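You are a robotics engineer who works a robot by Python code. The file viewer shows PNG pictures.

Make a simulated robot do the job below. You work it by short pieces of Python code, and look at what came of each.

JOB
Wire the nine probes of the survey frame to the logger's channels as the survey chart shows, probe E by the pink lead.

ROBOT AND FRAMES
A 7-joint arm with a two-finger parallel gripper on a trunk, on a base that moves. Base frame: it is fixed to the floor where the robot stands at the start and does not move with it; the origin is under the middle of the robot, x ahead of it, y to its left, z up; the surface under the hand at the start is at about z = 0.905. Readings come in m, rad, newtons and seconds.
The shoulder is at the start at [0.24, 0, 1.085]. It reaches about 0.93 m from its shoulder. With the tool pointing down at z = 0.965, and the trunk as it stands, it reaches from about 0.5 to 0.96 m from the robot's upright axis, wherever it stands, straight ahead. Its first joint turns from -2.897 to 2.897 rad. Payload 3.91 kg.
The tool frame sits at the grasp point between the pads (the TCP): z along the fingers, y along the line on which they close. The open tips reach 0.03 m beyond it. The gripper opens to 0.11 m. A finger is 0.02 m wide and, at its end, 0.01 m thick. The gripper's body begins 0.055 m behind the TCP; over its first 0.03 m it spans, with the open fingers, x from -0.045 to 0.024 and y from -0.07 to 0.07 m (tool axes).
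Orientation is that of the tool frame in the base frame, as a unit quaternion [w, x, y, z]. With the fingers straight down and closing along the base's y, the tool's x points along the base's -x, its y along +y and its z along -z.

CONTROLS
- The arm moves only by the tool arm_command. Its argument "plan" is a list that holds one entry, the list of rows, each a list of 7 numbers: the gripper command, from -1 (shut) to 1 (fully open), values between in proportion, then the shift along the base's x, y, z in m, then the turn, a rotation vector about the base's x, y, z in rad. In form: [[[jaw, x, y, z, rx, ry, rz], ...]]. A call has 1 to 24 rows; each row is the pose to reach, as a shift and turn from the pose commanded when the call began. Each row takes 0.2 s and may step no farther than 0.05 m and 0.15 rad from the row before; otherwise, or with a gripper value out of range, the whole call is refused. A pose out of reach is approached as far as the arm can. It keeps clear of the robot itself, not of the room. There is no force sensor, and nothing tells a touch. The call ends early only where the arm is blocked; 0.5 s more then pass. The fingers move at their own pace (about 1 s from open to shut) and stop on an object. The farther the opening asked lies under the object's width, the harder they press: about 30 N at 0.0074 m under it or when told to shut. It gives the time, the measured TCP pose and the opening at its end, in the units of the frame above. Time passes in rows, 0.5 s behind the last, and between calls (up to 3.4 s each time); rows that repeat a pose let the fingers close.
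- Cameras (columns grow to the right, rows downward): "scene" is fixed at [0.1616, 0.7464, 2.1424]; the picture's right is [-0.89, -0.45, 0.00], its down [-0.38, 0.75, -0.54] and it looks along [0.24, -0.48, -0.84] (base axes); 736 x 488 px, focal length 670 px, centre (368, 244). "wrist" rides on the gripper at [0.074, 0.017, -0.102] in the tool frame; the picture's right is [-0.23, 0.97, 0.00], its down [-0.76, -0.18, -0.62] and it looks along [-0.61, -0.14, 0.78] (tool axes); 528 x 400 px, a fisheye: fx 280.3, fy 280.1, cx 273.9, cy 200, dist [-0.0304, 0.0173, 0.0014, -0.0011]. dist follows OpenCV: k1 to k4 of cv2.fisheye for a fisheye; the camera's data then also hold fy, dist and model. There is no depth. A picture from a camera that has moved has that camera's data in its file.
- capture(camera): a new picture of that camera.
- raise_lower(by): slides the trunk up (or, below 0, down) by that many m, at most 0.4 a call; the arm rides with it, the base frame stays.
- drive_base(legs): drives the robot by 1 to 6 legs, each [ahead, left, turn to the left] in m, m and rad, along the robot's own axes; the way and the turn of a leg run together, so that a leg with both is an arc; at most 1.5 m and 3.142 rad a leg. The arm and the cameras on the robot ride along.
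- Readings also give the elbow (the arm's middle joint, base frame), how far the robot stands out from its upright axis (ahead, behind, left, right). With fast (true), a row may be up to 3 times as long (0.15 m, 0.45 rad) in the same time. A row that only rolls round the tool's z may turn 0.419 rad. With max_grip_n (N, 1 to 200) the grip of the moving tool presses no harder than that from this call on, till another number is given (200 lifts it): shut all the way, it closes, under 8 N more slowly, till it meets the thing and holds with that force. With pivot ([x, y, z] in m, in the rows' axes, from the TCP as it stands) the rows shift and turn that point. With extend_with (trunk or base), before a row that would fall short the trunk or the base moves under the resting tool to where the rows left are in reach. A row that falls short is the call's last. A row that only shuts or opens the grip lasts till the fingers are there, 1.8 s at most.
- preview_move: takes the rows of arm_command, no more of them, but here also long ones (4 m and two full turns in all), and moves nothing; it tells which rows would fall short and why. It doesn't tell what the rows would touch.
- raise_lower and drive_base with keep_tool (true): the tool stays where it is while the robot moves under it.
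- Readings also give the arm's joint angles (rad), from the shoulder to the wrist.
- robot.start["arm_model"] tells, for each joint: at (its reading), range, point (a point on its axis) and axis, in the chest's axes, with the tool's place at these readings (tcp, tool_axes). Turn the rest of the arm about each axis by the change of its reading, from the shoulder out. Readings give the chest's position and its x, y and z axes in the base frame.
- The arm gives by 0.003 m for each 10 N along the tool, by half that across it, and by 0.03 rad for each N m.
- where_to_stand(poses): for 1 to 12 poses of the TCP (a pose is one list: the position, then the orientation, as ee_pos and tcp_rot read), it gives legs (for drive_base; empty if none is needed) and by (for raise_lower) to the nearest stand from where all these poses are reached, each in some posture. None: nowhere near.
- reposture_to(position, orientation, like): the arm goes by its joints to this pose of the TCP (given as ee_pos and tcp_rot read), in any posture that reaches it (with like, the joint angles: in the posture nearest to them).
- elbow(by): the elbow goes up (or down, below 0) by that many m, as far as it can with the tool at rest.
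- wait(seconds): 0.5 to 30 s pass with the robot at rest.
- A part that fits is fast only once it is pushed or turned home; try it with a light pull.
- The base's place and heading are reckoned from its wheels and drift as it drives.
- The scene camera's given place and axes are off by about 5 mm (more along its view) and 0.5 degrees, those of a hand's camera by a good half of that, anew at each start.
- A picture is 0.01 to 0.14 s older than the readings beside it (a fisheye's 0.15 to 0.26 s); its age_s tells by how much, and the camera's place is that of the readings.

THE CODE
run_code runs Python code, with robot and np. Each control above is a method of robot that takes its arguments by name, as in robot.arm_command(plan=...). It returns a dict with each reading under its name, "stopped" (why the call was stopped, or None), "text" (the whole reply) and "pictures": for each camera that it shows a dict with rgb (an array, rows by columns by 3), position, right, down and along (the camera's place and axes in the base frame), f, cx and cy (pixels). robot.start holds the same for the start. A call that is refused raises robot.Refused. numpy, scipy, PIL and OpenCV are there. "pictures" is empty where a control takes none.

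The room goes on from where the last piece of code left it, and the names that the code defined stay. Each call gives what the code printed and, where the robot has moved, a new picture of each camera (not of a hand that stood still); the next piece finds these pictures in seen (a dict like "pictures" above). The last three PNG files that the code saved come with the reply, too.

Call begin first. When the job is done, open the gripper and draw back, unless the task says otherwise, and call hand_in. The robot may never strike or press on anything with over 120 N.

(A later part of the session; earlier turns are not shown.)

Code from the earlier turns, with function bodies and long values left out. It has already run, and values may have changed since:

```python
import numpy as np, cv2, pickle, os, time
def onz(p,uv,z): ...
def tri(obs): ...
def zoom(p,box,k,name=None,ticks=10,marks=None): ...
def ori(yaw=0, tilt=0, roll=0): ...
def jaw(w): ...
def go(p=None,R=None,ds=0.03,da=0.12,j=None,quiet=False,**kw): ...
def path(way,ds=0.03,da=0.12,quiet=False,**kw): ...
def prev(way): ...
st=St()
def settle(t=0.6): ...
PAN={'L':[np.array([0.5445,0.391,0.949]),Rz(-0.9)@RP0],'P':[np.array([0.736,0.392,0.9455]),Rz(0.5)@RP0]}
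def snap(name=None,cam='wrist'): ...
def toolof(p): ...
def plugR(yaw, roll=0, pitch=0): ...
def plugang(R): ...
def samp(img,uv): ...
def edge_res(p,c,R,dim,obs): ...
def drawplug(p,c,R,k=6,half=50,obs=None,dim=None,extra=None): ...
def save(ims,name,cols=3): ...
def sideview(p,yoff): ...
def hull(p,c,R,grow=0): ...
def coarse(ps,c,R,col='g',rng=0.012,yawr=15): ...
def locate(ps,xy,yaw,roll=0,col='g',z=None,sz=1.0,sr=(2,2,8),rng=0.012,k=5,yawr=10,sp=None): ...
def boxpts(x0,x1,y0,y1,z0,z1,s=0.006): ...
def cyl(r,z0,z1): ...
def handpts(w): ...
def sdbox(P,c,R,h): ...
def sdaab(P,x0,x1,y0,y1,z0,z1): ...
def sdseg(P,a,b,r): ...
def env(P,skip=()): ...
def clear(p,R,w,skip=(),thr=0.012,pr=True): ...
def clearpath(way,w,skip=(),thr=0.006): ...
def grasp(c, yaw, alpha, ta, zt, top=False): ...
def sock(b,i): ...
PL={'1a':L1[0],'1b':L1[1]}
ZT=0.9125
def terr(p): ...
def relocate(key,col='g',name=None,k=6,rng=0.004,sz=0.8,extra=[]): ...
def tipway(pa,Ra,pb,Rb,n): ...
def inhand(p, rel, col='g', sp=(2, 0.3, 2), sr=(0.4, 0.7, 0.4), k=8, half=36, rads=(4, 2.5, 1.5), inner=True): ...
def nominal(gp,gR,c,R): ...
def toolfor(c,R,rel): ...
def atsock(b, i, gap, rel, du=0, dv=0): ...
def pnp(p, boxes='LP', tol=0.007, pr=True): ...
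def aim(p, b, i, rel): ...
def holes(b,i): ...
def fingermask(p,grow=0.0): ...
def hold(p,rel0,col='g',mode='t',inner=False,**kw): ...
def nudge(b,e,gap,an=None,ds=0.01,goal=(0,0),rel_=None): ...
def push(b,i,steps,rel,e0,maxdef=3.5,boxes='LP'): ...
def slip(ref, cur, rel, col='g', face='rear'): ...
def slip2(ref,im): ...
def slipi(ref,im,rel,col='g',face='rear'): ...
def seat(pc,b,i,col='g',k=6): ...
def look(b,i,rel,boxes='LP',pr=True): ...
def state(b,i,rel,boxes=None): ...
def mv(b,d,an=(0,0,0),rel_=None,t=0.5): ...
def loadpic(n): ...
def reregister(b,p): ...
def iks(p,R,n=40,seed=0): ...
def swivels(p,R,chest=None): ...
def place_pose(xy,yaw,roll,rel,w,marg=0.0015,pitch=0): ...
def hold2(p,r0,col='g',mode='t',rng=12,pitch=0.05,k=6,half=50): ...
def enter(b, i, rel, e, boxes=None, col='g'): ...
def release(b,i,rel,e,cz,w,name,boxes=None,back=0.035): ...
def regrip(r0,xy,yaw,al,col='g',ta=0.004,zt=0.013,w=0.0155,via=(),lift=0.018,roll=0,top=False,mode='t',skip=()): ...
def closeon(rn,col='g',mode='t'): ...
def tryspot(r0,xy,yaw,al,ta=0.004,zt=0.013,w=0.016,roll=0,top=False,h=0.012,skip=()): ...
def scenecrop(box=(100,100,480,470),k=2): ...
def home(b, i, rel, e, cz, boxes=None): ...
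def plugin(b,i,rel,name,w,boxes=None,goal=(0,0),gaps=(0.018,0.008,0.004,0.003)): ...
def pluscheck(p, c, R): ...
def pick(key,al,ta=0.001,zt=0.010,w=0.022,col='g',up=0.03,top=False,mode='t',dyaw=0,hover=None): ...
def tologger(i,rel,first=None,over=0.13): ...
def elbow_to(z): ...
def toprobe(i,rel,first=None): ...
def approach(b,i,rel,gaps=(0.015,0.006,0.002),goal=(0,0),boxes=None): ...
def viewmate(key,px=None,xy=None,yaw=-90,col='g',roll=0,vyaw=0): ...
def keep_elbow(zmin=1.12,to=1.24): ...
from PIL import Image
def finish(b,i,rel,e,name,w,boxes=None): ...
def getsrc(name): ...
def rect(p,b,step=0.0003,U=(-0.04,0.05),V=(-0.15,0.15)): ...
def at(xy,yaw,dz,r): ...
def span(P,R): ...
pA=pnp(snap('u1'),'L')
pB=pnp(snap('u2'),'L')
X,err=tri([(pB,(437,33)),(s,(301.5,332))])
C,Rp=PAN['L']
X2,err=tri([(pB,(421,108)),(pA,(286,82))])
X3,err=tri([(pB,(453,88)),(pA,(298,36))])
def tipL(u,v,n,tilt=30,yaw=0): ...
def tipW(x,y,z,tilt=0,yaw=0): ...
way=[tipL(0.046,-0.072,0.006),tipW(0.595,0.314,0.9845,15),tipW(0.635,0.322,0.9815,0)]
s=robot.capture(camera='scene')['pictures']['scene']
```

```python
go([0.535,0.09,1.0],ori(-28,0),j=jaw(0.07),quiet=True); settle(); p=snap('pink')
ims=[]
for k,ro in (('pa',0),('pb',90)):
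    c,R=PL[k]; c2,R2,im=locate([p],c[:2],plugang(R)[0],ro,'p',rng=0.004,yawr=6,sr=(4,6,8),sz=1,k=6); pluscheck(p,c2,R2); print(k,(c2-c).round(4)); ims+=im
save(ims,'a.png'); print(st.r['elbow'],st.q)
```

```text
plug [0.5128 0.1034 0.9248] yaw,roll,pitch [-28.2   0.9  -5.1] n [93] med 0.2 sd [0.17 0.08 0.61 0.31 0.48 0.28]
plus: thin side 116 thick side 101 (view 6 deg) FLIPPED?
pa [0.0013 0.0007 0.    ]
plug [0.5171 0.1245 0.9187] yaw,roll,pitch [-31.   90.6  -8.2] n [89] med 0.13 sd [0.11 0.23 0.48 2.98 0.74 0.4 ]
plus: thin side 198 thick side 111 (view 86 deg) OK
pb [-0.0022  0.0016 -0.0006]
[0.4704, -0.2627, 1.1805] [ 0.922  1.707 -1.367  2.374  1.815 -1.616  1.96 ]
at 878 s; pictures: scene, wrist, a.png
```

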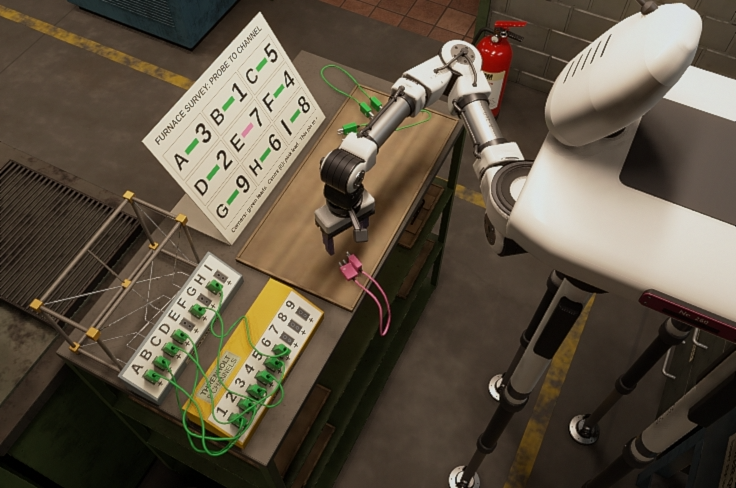

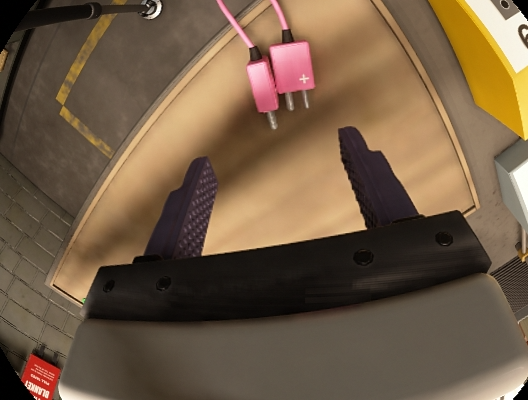

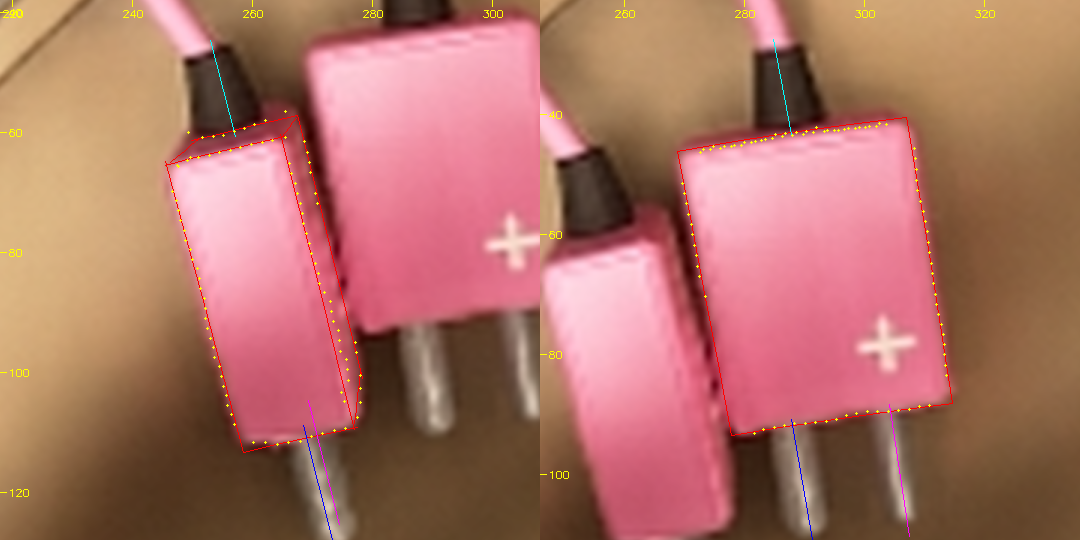

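```python
PL['pa']=(np.array([0.5125,0.1034,ZT+0.012]),plugR(-28.2,0)); PL['pb']=(np.array([0.518,0.1245,ZT+0.006]),plugR(-31,90))
r0,r1,ims=pick('pa',0,ta=0.001,zt=0.0148,w=0.02,col='p'); save(ims,'a.png')
```

```text
plug [0.5107 0.1042 0.9252] yaw,roll,pitch [-27.3   1.7  -1.6] n [82] med 0.16 sd [0.33 0.1  0.57 0.37 0.78 0.27]
clear [(2.7, 'finger', 'pb')]
t 881.2 p [0.5144 0.1038 0.9576] perr [ 4.0483 -0.0399  0.3   ] rerr [-0.33  0.08 -0.43] w 0.0202 q [ 0.88  1.66 -1.48  2.45  1.7  -1.56  2.06] elb [0.4793, -0.2534, 1.1645] stop None
width 0.0119
in hand: shift a,w,t [-1.29  1.69 -0.21] turn [ 0.01 -0.01  0.01] n 68 med 0.4 c [ 4.3  0.2 31.1]
   total shift [-3.29  1.69 -0.21]
at 883 s; pictures: scene, wrist, a.png
```

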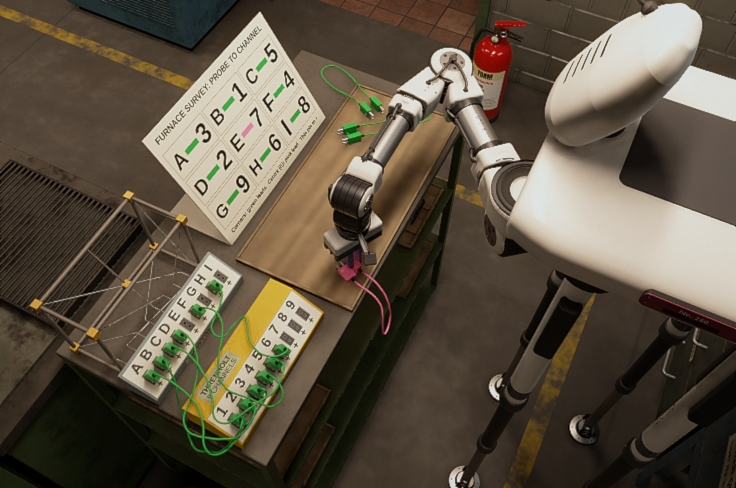

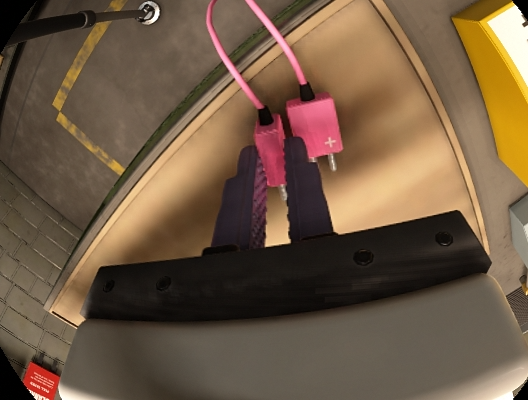

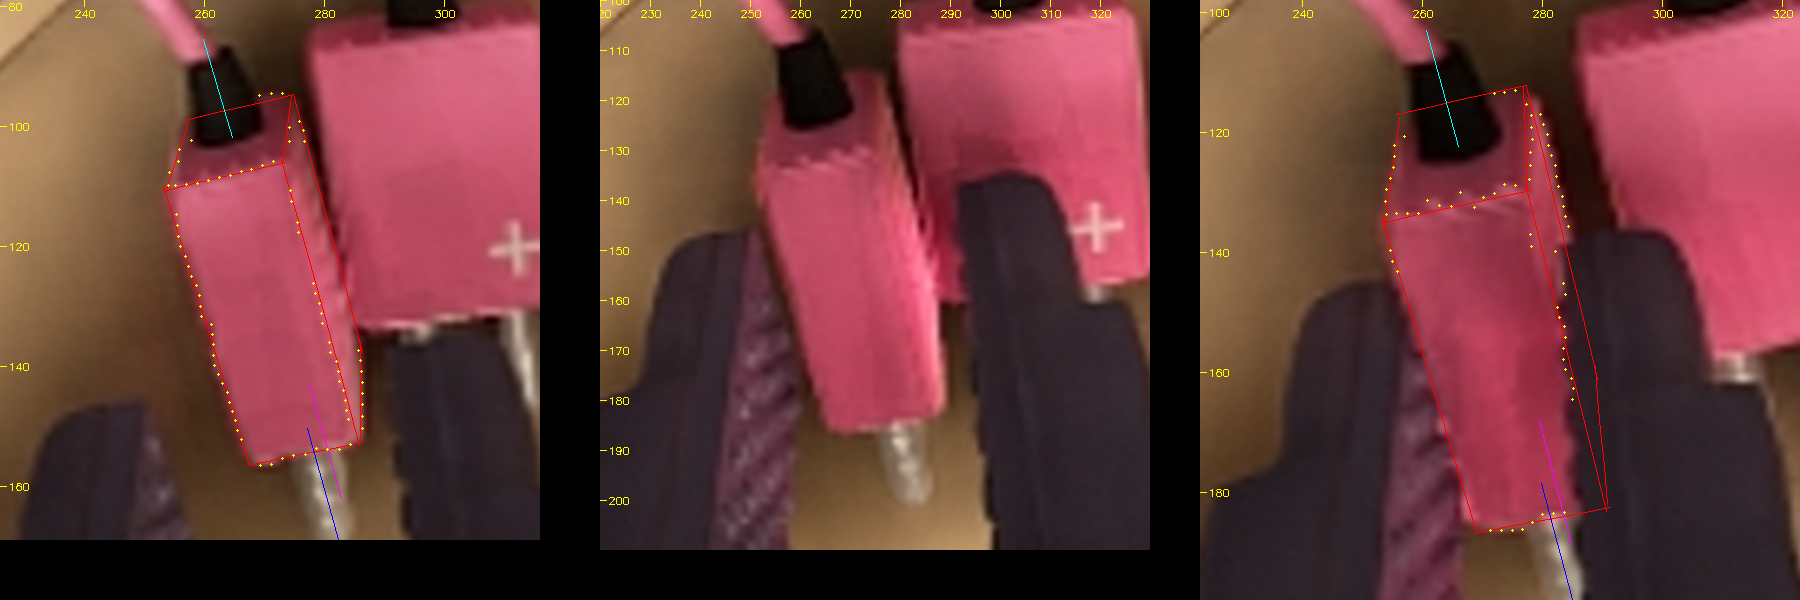

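```python
PL.pop('pa'); keep_elbow(1.2,1.23)
path([(st.cp+[0,0,0.01],st.cR),at([0.57,0.06],-28,0.012,r1),at([0.672,0.02],15,0.014,r1)],ds=0.01,da=0.1,quiet=True)
rn,ims=regrip(r1,[0.672,0.02],15,54,col='p',lift=0.0)
rel,im=closeon(rn,col='p')
save(ims+[im],'a.png'); print(st.r['elbow'])
```

```text
elbow [0.4693, -0.2463, 1.2303] None q [ 0.9   1.86 -1.54  2.46  1.78 -1.37  2.02]
clear [(4.9, 'finger', 'tray'), (10.9, 'finger', 'table'), (12.0, 'cam', 'tray')]
t 894.3 p [0.6576 0.0126 0.9444] perr [ 5.1798 -2.1536  1.2664] rerr [-0.07  0.03 -0.2 ] w 0.0161 q [ 1.4   1.44 -1.78  2.55  0.5  -1.05  1.14] elb [0.321, -0.3454, 1.0713] stop None
width 0.0118
in hand: shift a,w,t [-0.89 -0.74  0.09] turn [-0.    0.   -0.01] n 38 med 0.32 c [ 1.3 -0.1 31.1]
   total shift [ 4.11 -0.74  0.09]
[0.3237, -0.3421, 1.0746]
at 897 s; pictures: scene, wrist, a.png
```

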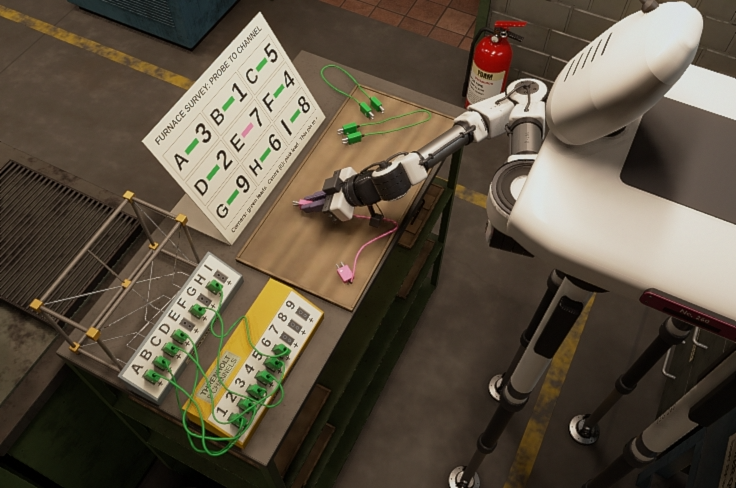

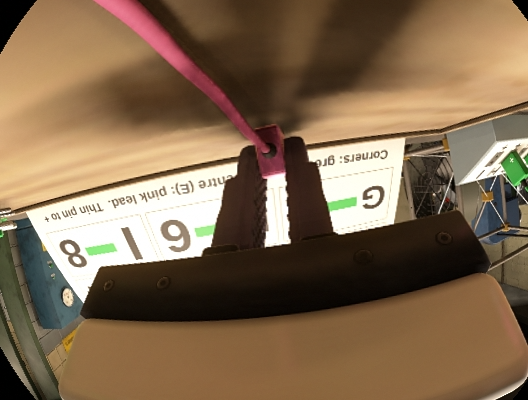

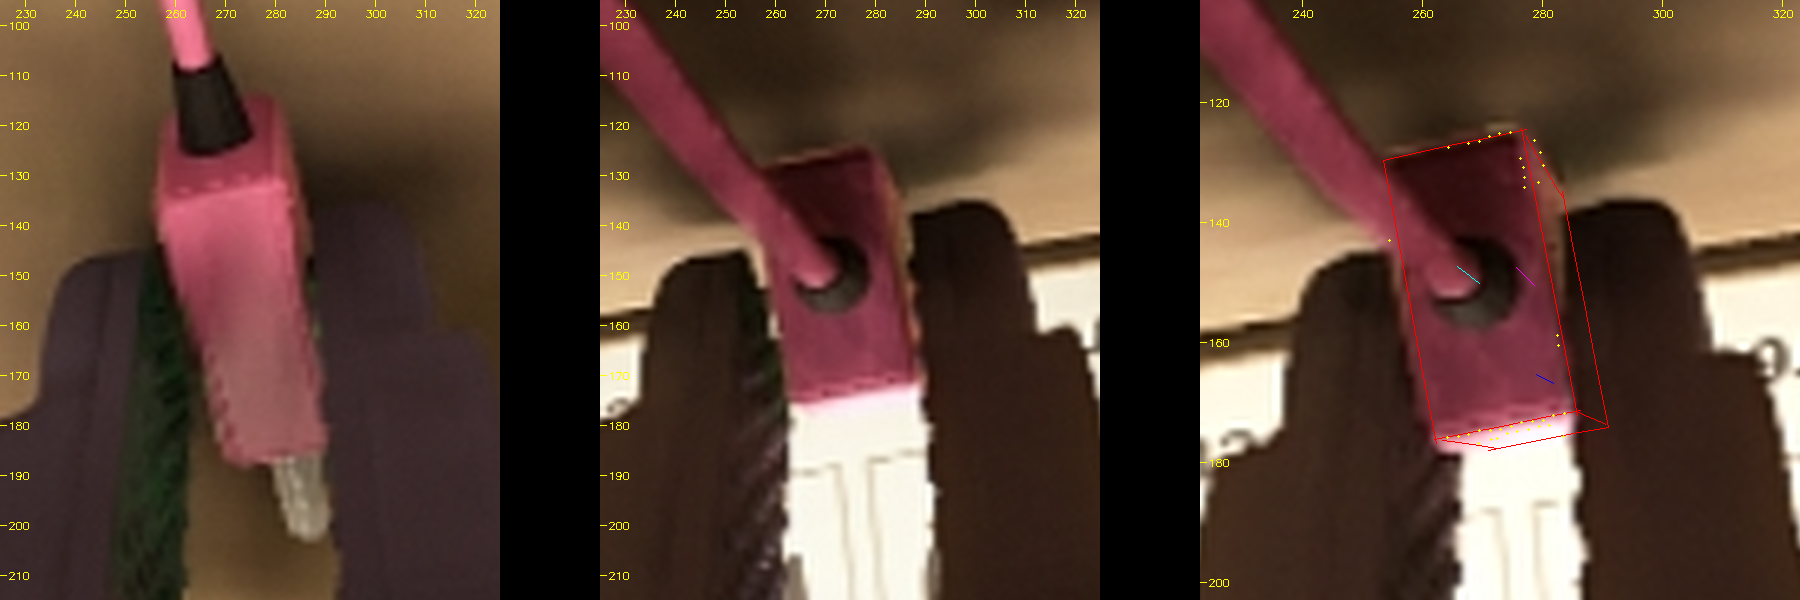

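```python
PL.pop('pb')
go(st.cp+[0.0,0.003,0.025],ds=0.012,quiet=True)
way=[([0.69,0.06,1.0],ori(15,15))]
clearpath(way,0.012); path(way,ds=0.014,quiet=True); keep_elbow(1.2,1.25); settle()
rel2,im=hold2(snap(),rel,'p',rng=4); Image.fromarray(im).save('b.png')
s=robot.capture(camera='scene')['pictures']['scene']; Image.fromarray(zoom(s,(260,150,440,330),5)).save('a.png')
```

```text
path clear {}
elbow [0.4509, -0.2555, 1.2565] None q [ 0.95  1.92 -1.58  2.09  1.66 -1.22  0.9 ]
in hand: shift a,w,t [-2.13  0.37  0.28] turn [-0.    0.01 -0.01] n 57 med 0.29 c [ 2.9 -0.4 28.4]
   total shift [-3.13  0.37  0.28]
at 901 s; pictures: scene, wrist, b.png, a.png
```

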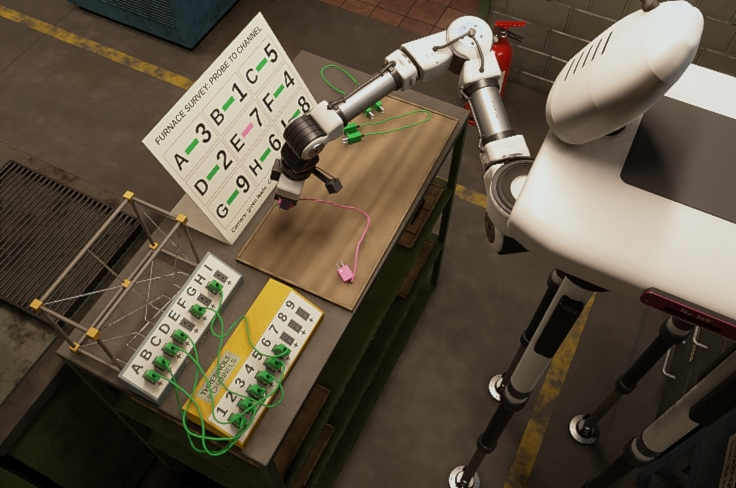

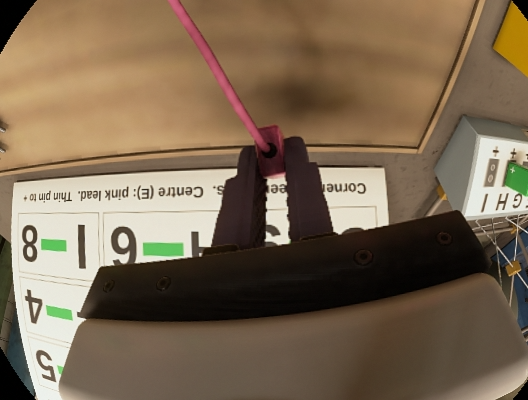

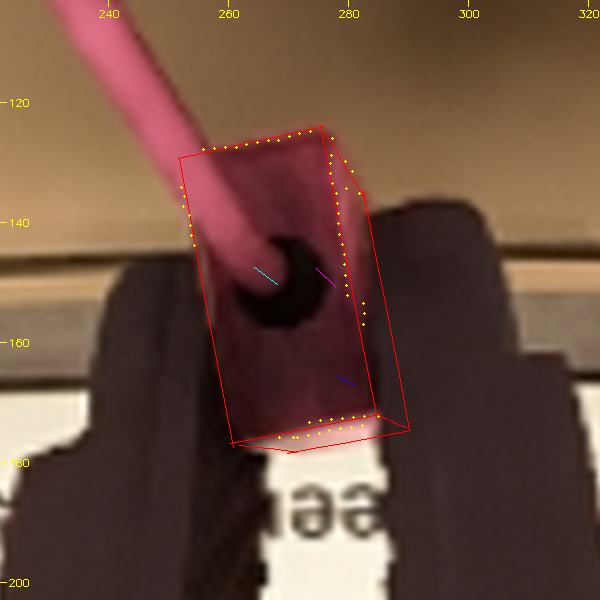

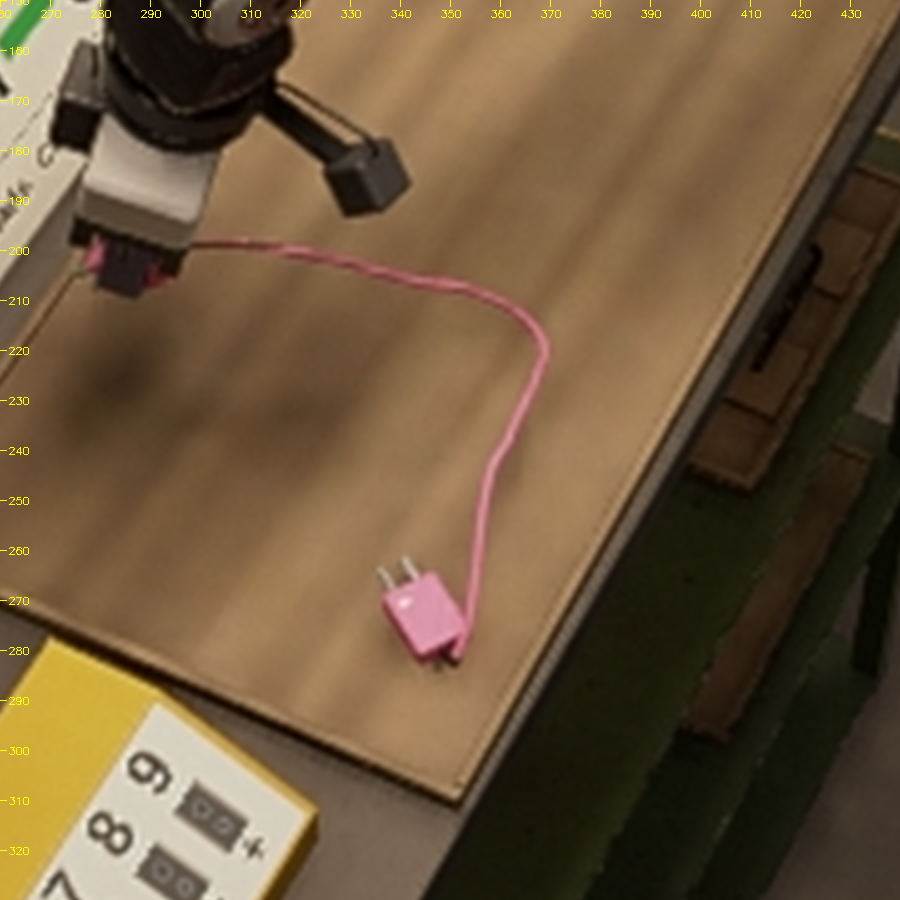

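```python
rel=(np.array([rel2[0][0],-0.00015,rel2[0][2]]),rel2[1])
pc,e,an=toprobe(4,rel,first=([0.685,0.15,1.07],ori(5,5)))
rel3,im=hold2(pc,rel,'p',rng=3); Image.fromarray(im).save('b.png')
```

```text
path clear {}
clear [(5.3, 'finger', 'D'), (5.3, 'finger', 'F'), (7.2, 'finger', 'probe')]
t 907.8 p [0.702  0.3882 1.0471] perr [2.3722 0.5297 0.907 ] rerr [-0.41 -0.25 -0.24] w 0.0118 q [-0.08  1.81 -1.58  1.15  1.89 -1.7   1.24] elb [0.5709, 0.0617, 1.2147] stop None
pnp n 9 med 0.19 max 0.39 corr [-0.65 -1.8  -0.63 -0.05  0.02  0.06] sd [0.35 0.4  0.21]
pins at u,v,n [ 1.74 -1.19 43.8 ] turn [-0.46 -0.16  0.06]
in hand: shift a,w,t [ 9.63 -1.63  0.28] turn [ 0.    0.   -0.01] n 54 med 0.11 c [-0.3 -0.4 35.5]
   total shift [ 7.63 -1.63  0.28]
at 908 s; pictures: scene, wrist, b.png
```

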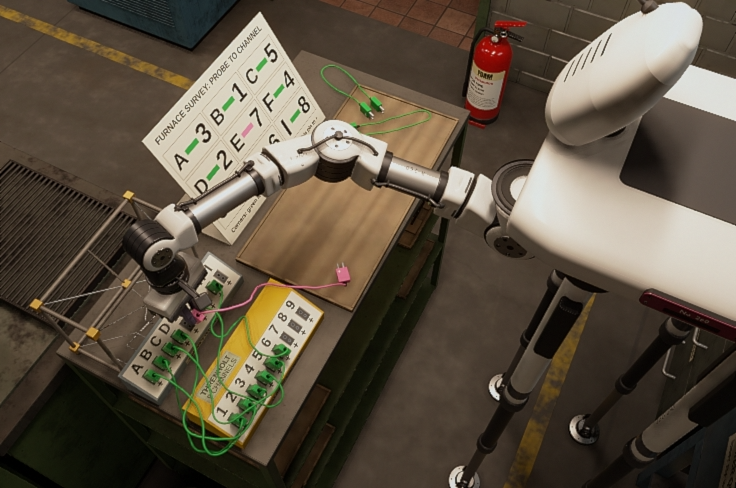

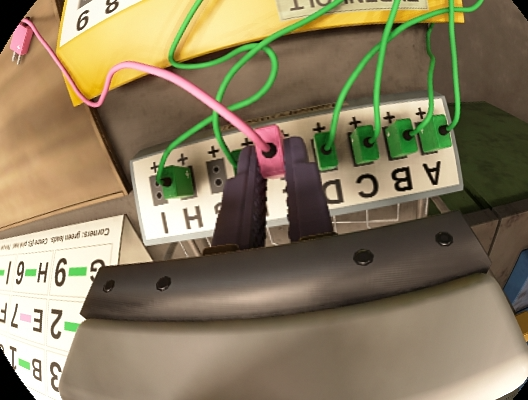

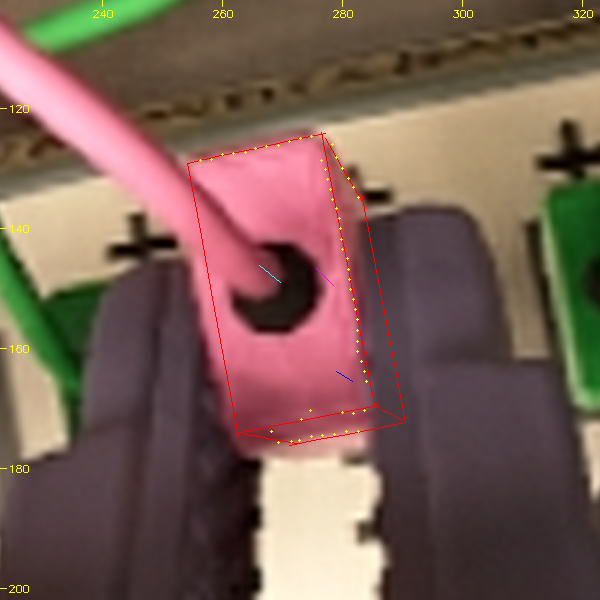

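```python
pc,e=approach('P',4,rel,gaps=(0.02,0.012,0.007,0.003),goal=(0,0),boxes='P')
tp,tR=toolof(pc); im=drawplug(pc,tp+tR@rel[0],tR@rel[1],6,70,extra=holes('P',4)); Image.fromarray(im).save('a.png')
```

```text
pins at u,v,n [ 1.75 -1.21 43.79] turn [-0.45 -0.16  0.06]
pins at u,v,n [ 0.72 -0.34 20.13] turn [-0.22  0.17 -0.16]
pins at u,v,n [ 0.75  0.09 12.22] turn [-0.15  0.11 -0.19]
pins at u,v,n [ 0.75 -0.71  7.03] turn [-0.23  0.16 -0.17]
pnp n 7 med 0.14 max 1.78 corr [-1.55 -0.92  0.27  0.04  0.03  0.12] sd [0.24 0.32 0.24]
pins at u,v,n [ 0.42 -0.04  2.69] turn [-0.05  0.05 -0.11]
at 914 s; pictures: scene, wrist, a.png
```

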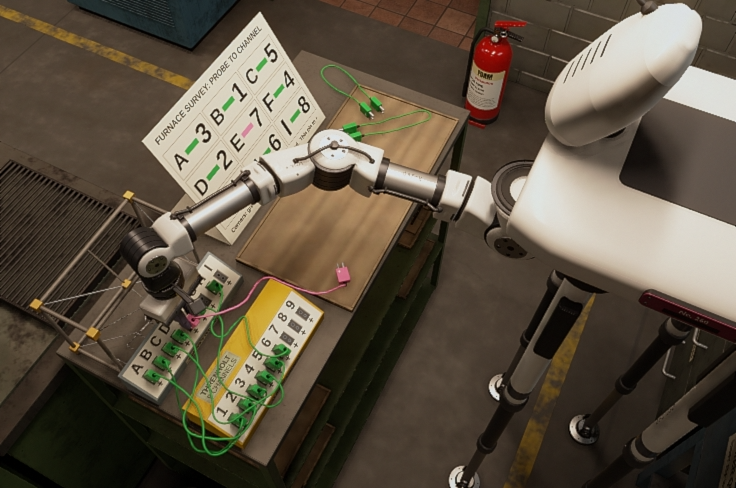

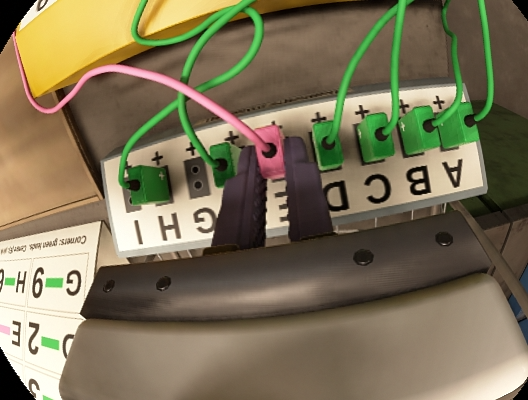

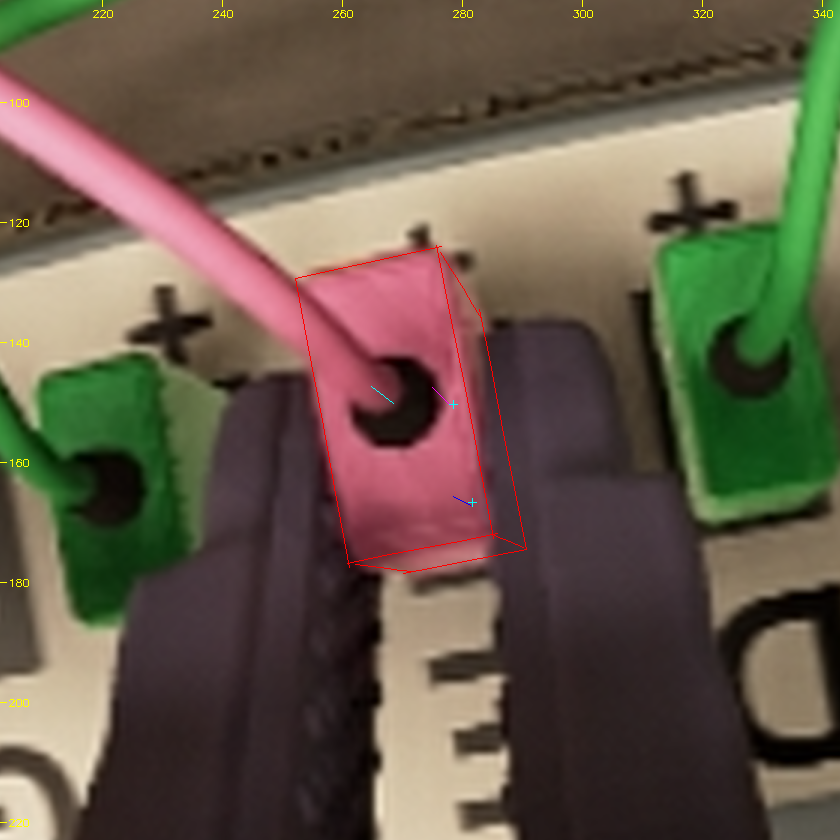

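```python
ok,ims=finish('P',4,rel,e,'E',0.0155); print(ok); save(ims,'a.png')
```

```text
cmd -0.2 at [ 0.52 -0.59  0.05] turn [ 0.    0.1  -0.12] lag 0.26 w 0.0118 meas n -0.4
cmd -3.1 at [-0.01 -0.04 -2.64] turn [-0.11  0.1  -0.13] lag 0.47 w 0.0118 meas n 0.6
cmd -6.0 at [-0.24 -0.02 -4.5 ] turn [-0.06  0.12 -0.19] lag 1.50 w 0.0118 meas n 0.3
cmd -8.5 at [-0.08 -0.21 -7.55] turn [ 0.07  0.38 -0.15] lag 0.95 w 0.0118 meas n 0.6
cmd -11.0 at [-0.05 -0.2  -8.63] turn [ 0.22  0.37 -0.11] lag 2.37 w 0.0118 meas n 1.8
cmd -13.5 at [-0.05 -0.15 -9.74] turn [ 0.09  0.49 -0.03] lag 3.76 w 0.0118 meas n 2.9
cmd -16.0 at [ -0.06  -0.3  -10.93] turn [ 0.24  0.57 -0.05] lag 5.07 w 0.0118 meas n 3.3
cmd -18.0 at [ -0.11  -0.28 -13.93] turn [ 0.31  0.58 -0.08] lag 4.07 w 0.0118 meas n 1.8
cmd -20.5 at [ -0.06  -0.3  -15.32] turn [ 0.12  0.64 -0.04] lag 5.18 w 0.0118 meas n 2.8
cmd -22.5 at [ -0.09  -0.26 -15.38] turn [0.15 0.73 0.  ] lag 7.12 w 0.0118 meas n 4.7
cmd -14.1 at [ -0.01  -0.28 -15.4 ] turn [ 0.19  0.27 -0.1 ] lag -1.32 w 0.0118 meas n -3.5
cmd -15.4 at [ -0.04  -0.25 -15.39] turn [ 0.04  0.37 -0.07] lag -0.02 w 0.0118 meas n -2.3
open 0.0159
pnp n 8 med 0.17 max 0.27 corr [-0.94 -1.2   0.67 -0.14  0.05  0.1 ] sd [0.35 0.43 0.3 ]
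seat P 4 out by mm 0.91 n 67
True
at 930 s; pictures: scene, wrist, a.png
```

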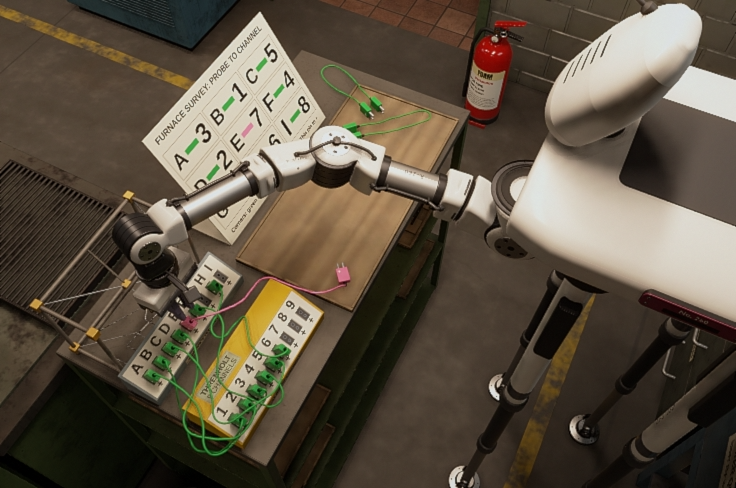

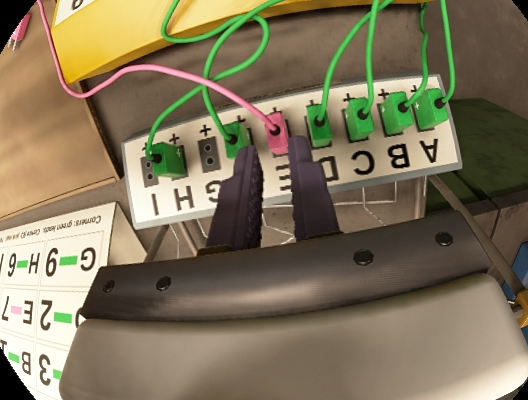

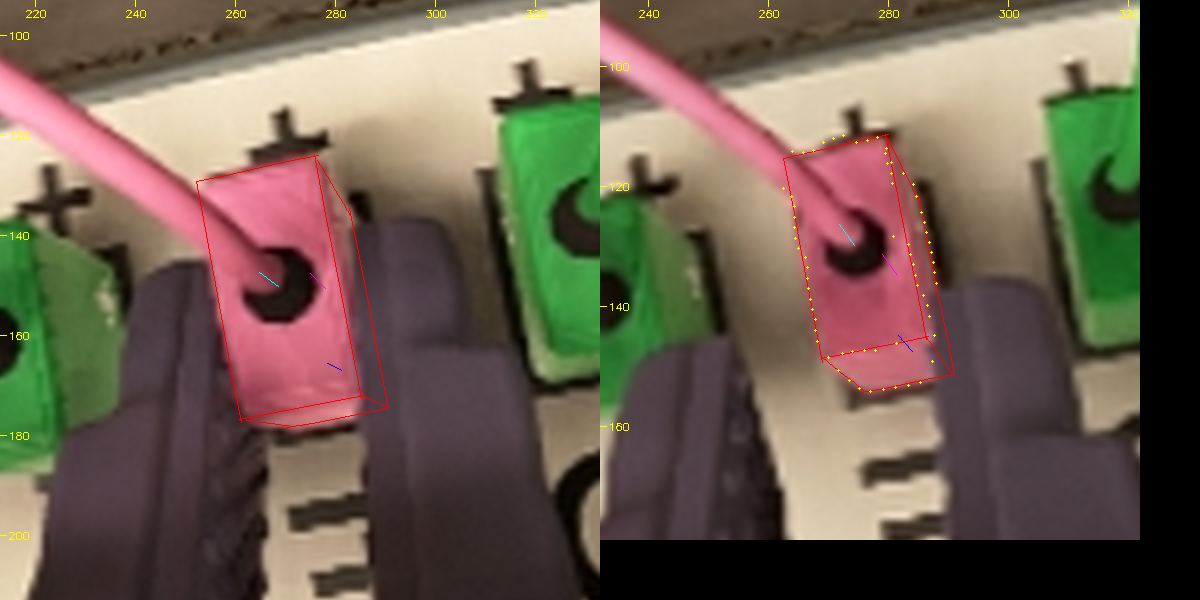

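```python
path([(st.cp+[-0.01,0,0.05],st.cR),([0.62,0.24,1.10],ori(0,0))],ds=0.03,quiet=True)
xy=onz(seen['scene'],[[343,273]],ZT+0.008)[0][:2]; print(xy)
go([xy[0]+0.012,xy[1]-0.02,1.0],ori(-50,0),j=jaw(0.07),quiet=True); settle(); p=snap('mate')
c,R,im=locate([p],xy,-52,90,'p',rng=0.012,yawr=20,sr=(4,6,8),sz=1,k=6); pluscheck(p,c,R); save(im,'a.png')
```

```text
[0.5275 0.1406]
plug [0.5238 0.1374 0.9174] yaw,roll,pitch [-48.4  91.1  -9. ] n [108] med 0.23 sd [0.15 0.08 0.53 0.84 0.82 0.32]
plus: thin side 158 thick side 98 (view 80 deg) OK
at 935 s; pictures: scene, wrist, a.png
```

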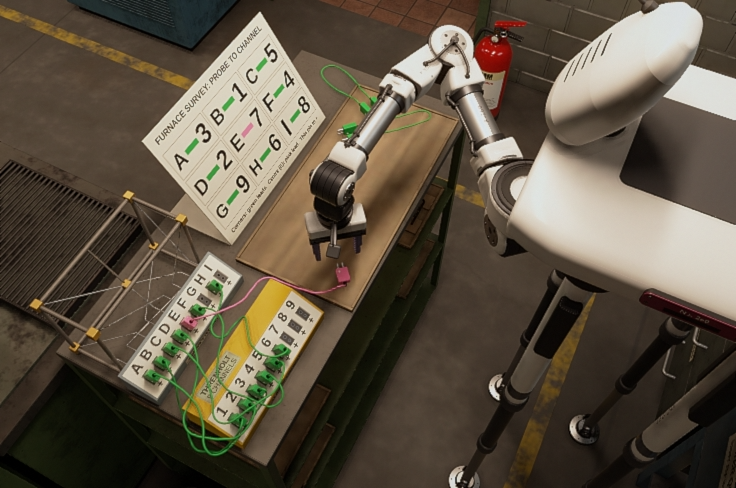

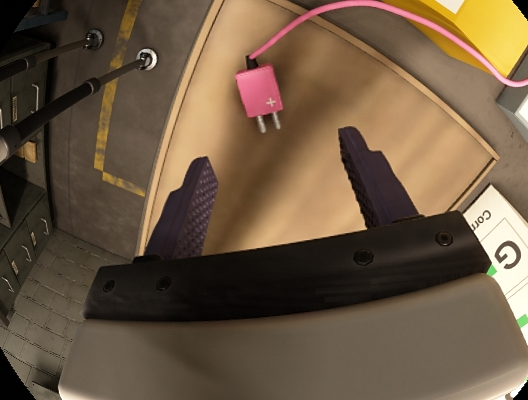

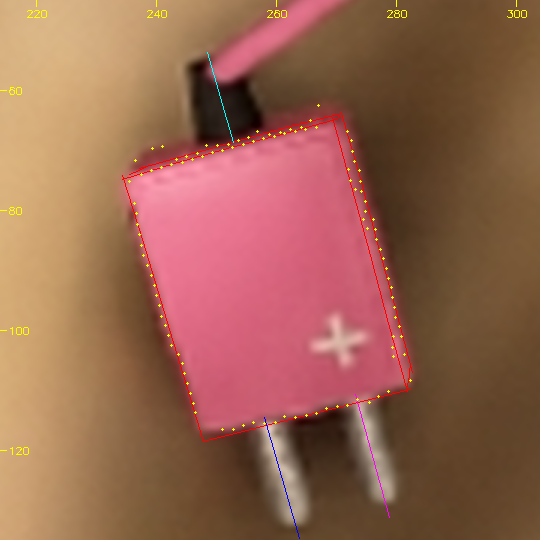

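```python
PL['pb']=(np.array([0.524,0.1378,ZT+0.006]),plugR(-48.4,90)); keep_elbow(1.2,1.24)
r0,r1,ims=pick('pb',0,ta=0.0,zt=0.003,w=0.036,col='p',mode='w'); save(ims,'a.png'); PL.pop('pb')
for xy,yw in (([0.675,0.05],-48),([0.68,0.04],-30),([0.68,0.05],-10)): tryspot(r1,xy,yw,54,ta=-0.0055,zt=0.0098,w=0.0275,roll=90,h=0.006)
```

```text
plug [0.5229 0.1394 0.9196] yaw,roll,pitch [-49.3  92.2  -2.4] n [119] med 0.22 sd [0.17 0.06 0.36 0.61 0.7  0.27]
clear [(3.0, 'finger', 'tray')]
t 938.8 p [0.5268 0.139  0.9464] perr [5.1304 0.6232 0.9   ] rerr [-0.16  0.2  -0.38] w 0.0365 q [ 0.76  1.82 -1.6   2.39  1.72 -1.37  2.47] elb [0.5023, -0.2167, 1.2178] stop None
width 0.0237
in hand: shift a,w,t [-1.47 -0.18 -0.84] turn [0.01 0.01 0.01] n 96 med 0.29 c [ 3.5  0.2 26.2]
   total shift [-3.47 -0.18 -0.84]
[0.675, 0.05] -48 54 every row is in reach clear [(1.7, 'finger', 'tray'), (5.8, 'cam', 'rim'), (7.7, 'finger', 'table'), (8.8, 'cam', 'tray')]
[0.68, 0.04] -30 54 every row is in reach clear [(1.7, 'finger', 'tray'), (7.7, 'finger', 'table'), (8.8, 'cam', 'tray')]
[0.68, 0.05] -10 54 every row is in reach clear [(1.7, 'finger', 'tray'), (7.7, 'finger', 'table'), (8.8, 'cam', 'tray')]
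at 941 s; pictures: scene, wrist, a.png
```

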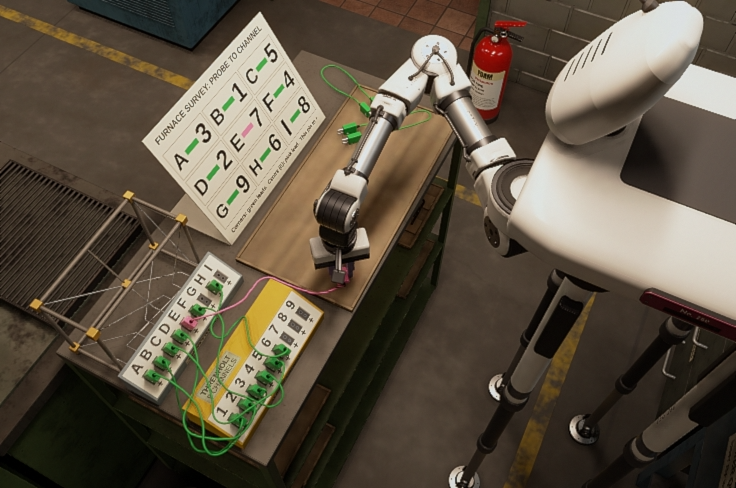

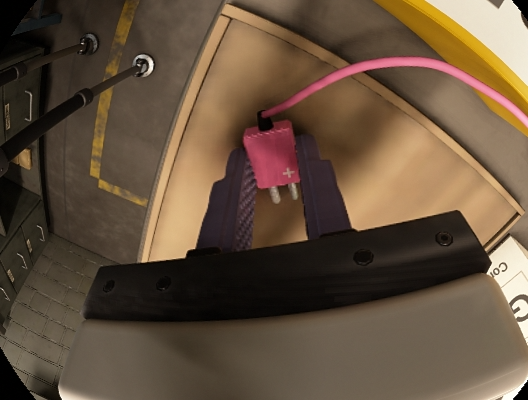

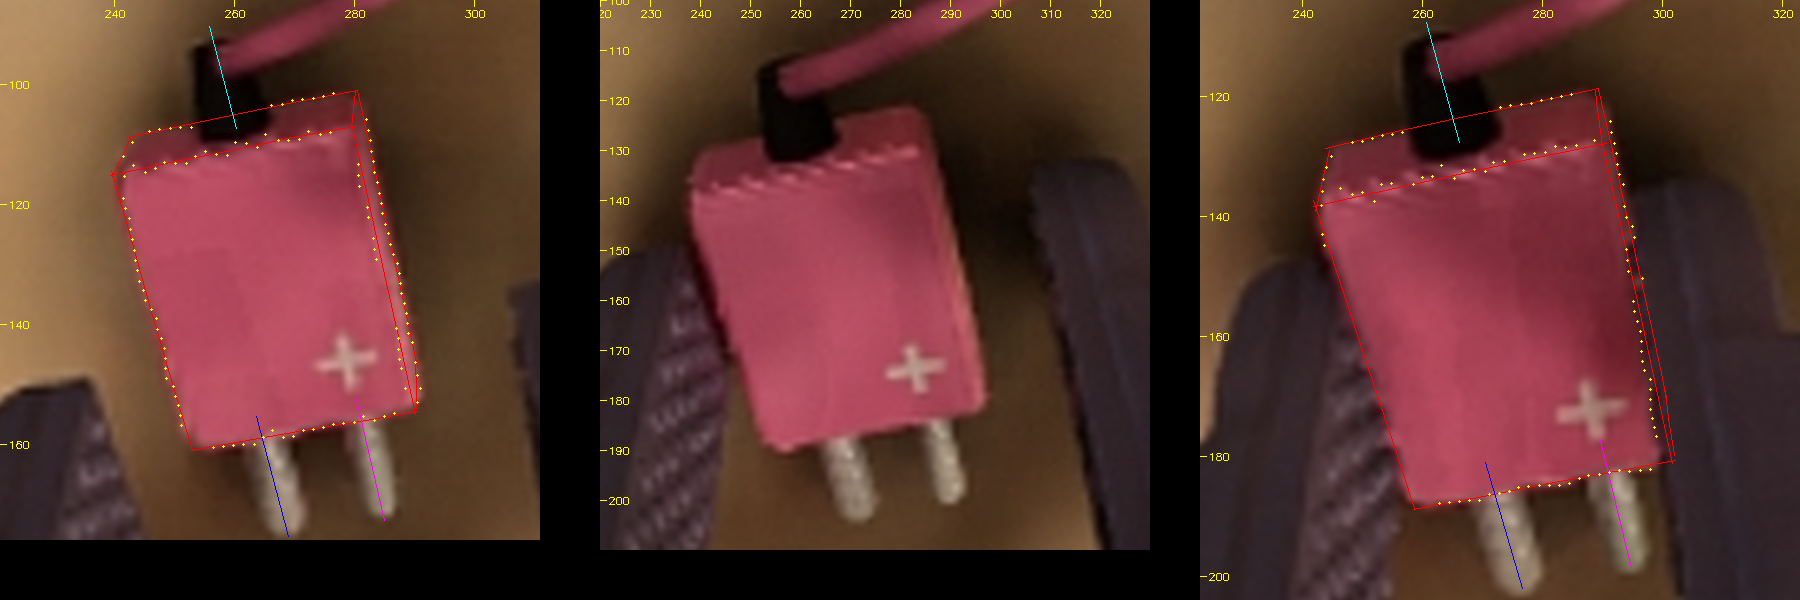

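```python
st.cp=st.cp+[0.002,0,0]
rn,ims=regrip(r1,[0.68,0.04],-30,54,col='p',ta=-0.0055,zt=0.0098,w=0.0275,roll=90,mode='w',lift=0.012)
rel,im=closeon(rn,col='p',mode='w')
save(ims+[im],'a.png'); print(st.r['elbow'])
```

```text
clear [(1.7, 'finger', 'tray'), (7.7, 'finger', 'table'), (8.8, 'cam', 'tray')]
t 949.8 p [0.6562 0.0548 0.9414] perr [ 1.982  -0.0853  1.4664] rerr [ 0.09 -0.16 -0.4 ] w 0.0273 q [ 0.65  1.87 -1.93  2.41  0.81 -1.76  2.35] elb [0.5204, -0.1855, 1.221] stop None
width 0.0238
in hand: shift a,w,t [-15.27   0.33   0.18] turn [-0.01  0.01 -0.01] n 87 med 0.16 c [16.  -0.3 14.7]
   total shift [-27.27   0.33   0.18]
[0.5227, -0.1854, 1.2199]
at 952 s; pictures: scene, wrist, a.png
```

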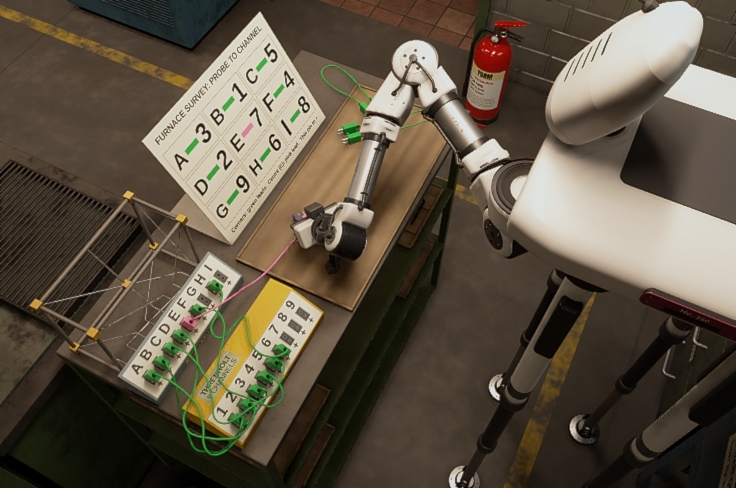

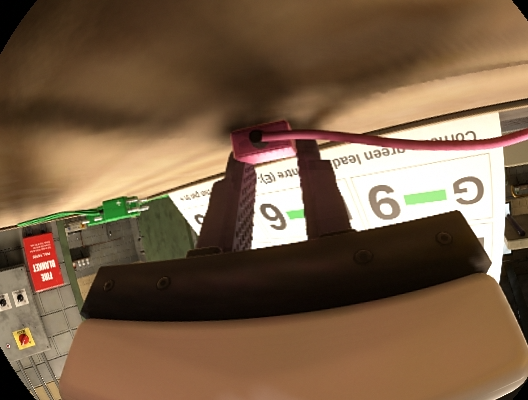

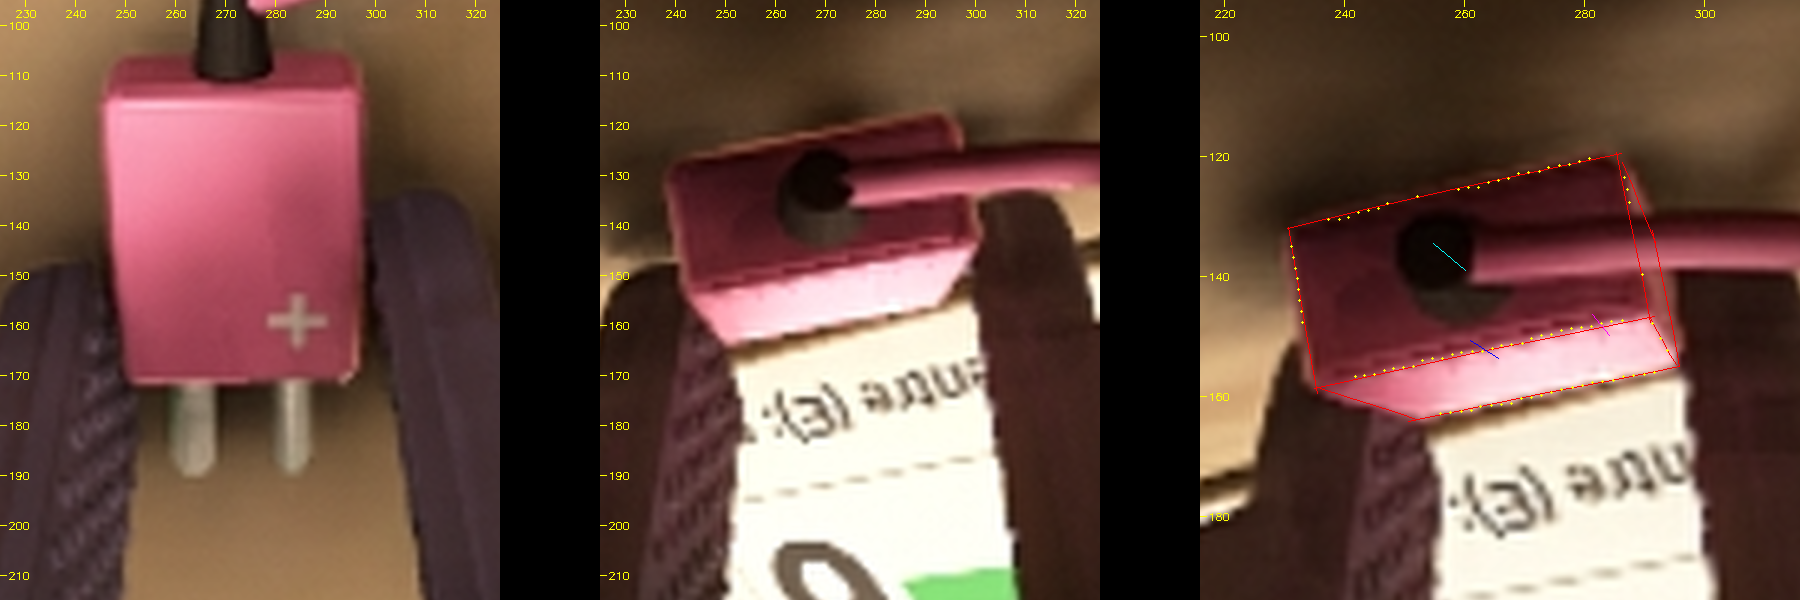

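```python
tryspot(rel,[0.675,0.10],-12,54,ta=-0.0055,zt=0.0098,w=0.0275,roll=90,h=0.006)
rn,ims=regrip(rel,[0.675,0.10],-12,54,col='p',ta=-0.0055,zt=0.0098,w=0.0275,roll=90,mode='w',lift=0.008)
rel,im=closeon(rn,col='p',mode='w')
save(ims+[im],'a.png'); print(st.r['elbow'])
```

```text
[0.675, 0.1] -12 54 every row is in reach clear [(1.7, 'finger', 'tray'), (7.7, 'finger', 'table'), (8.8, 'cam', 'tray')]
clear [(1.7, 'finger', 'tray'), (7.7, 'finger', 'table'), (8.8, 'cam', 'tray')]
t 958.2 p [0.6467 0.1052 0.9415] perr [ 0.82   -0.9896  1.5664] rerr [-0.    0.05 -0.37] w 0.028 q [ 0.65  1.83 -1.92  2.48  0.64 -1.66  2.17] elb [0.5289, -0.188, 1.2112] stop None
width 0.024
in hand: shift a,w,t [-1.42  0.16  0.68] turn [ 0.    0.01 -0.  ] n 51 med 0.17 c [ 0.  -0.2 37.6]
   total shift [0.58 0.16 0.68]
[0.526, -0.1898, 1.2099]
at 960 s; pictures: scene, wrist, a.png
```

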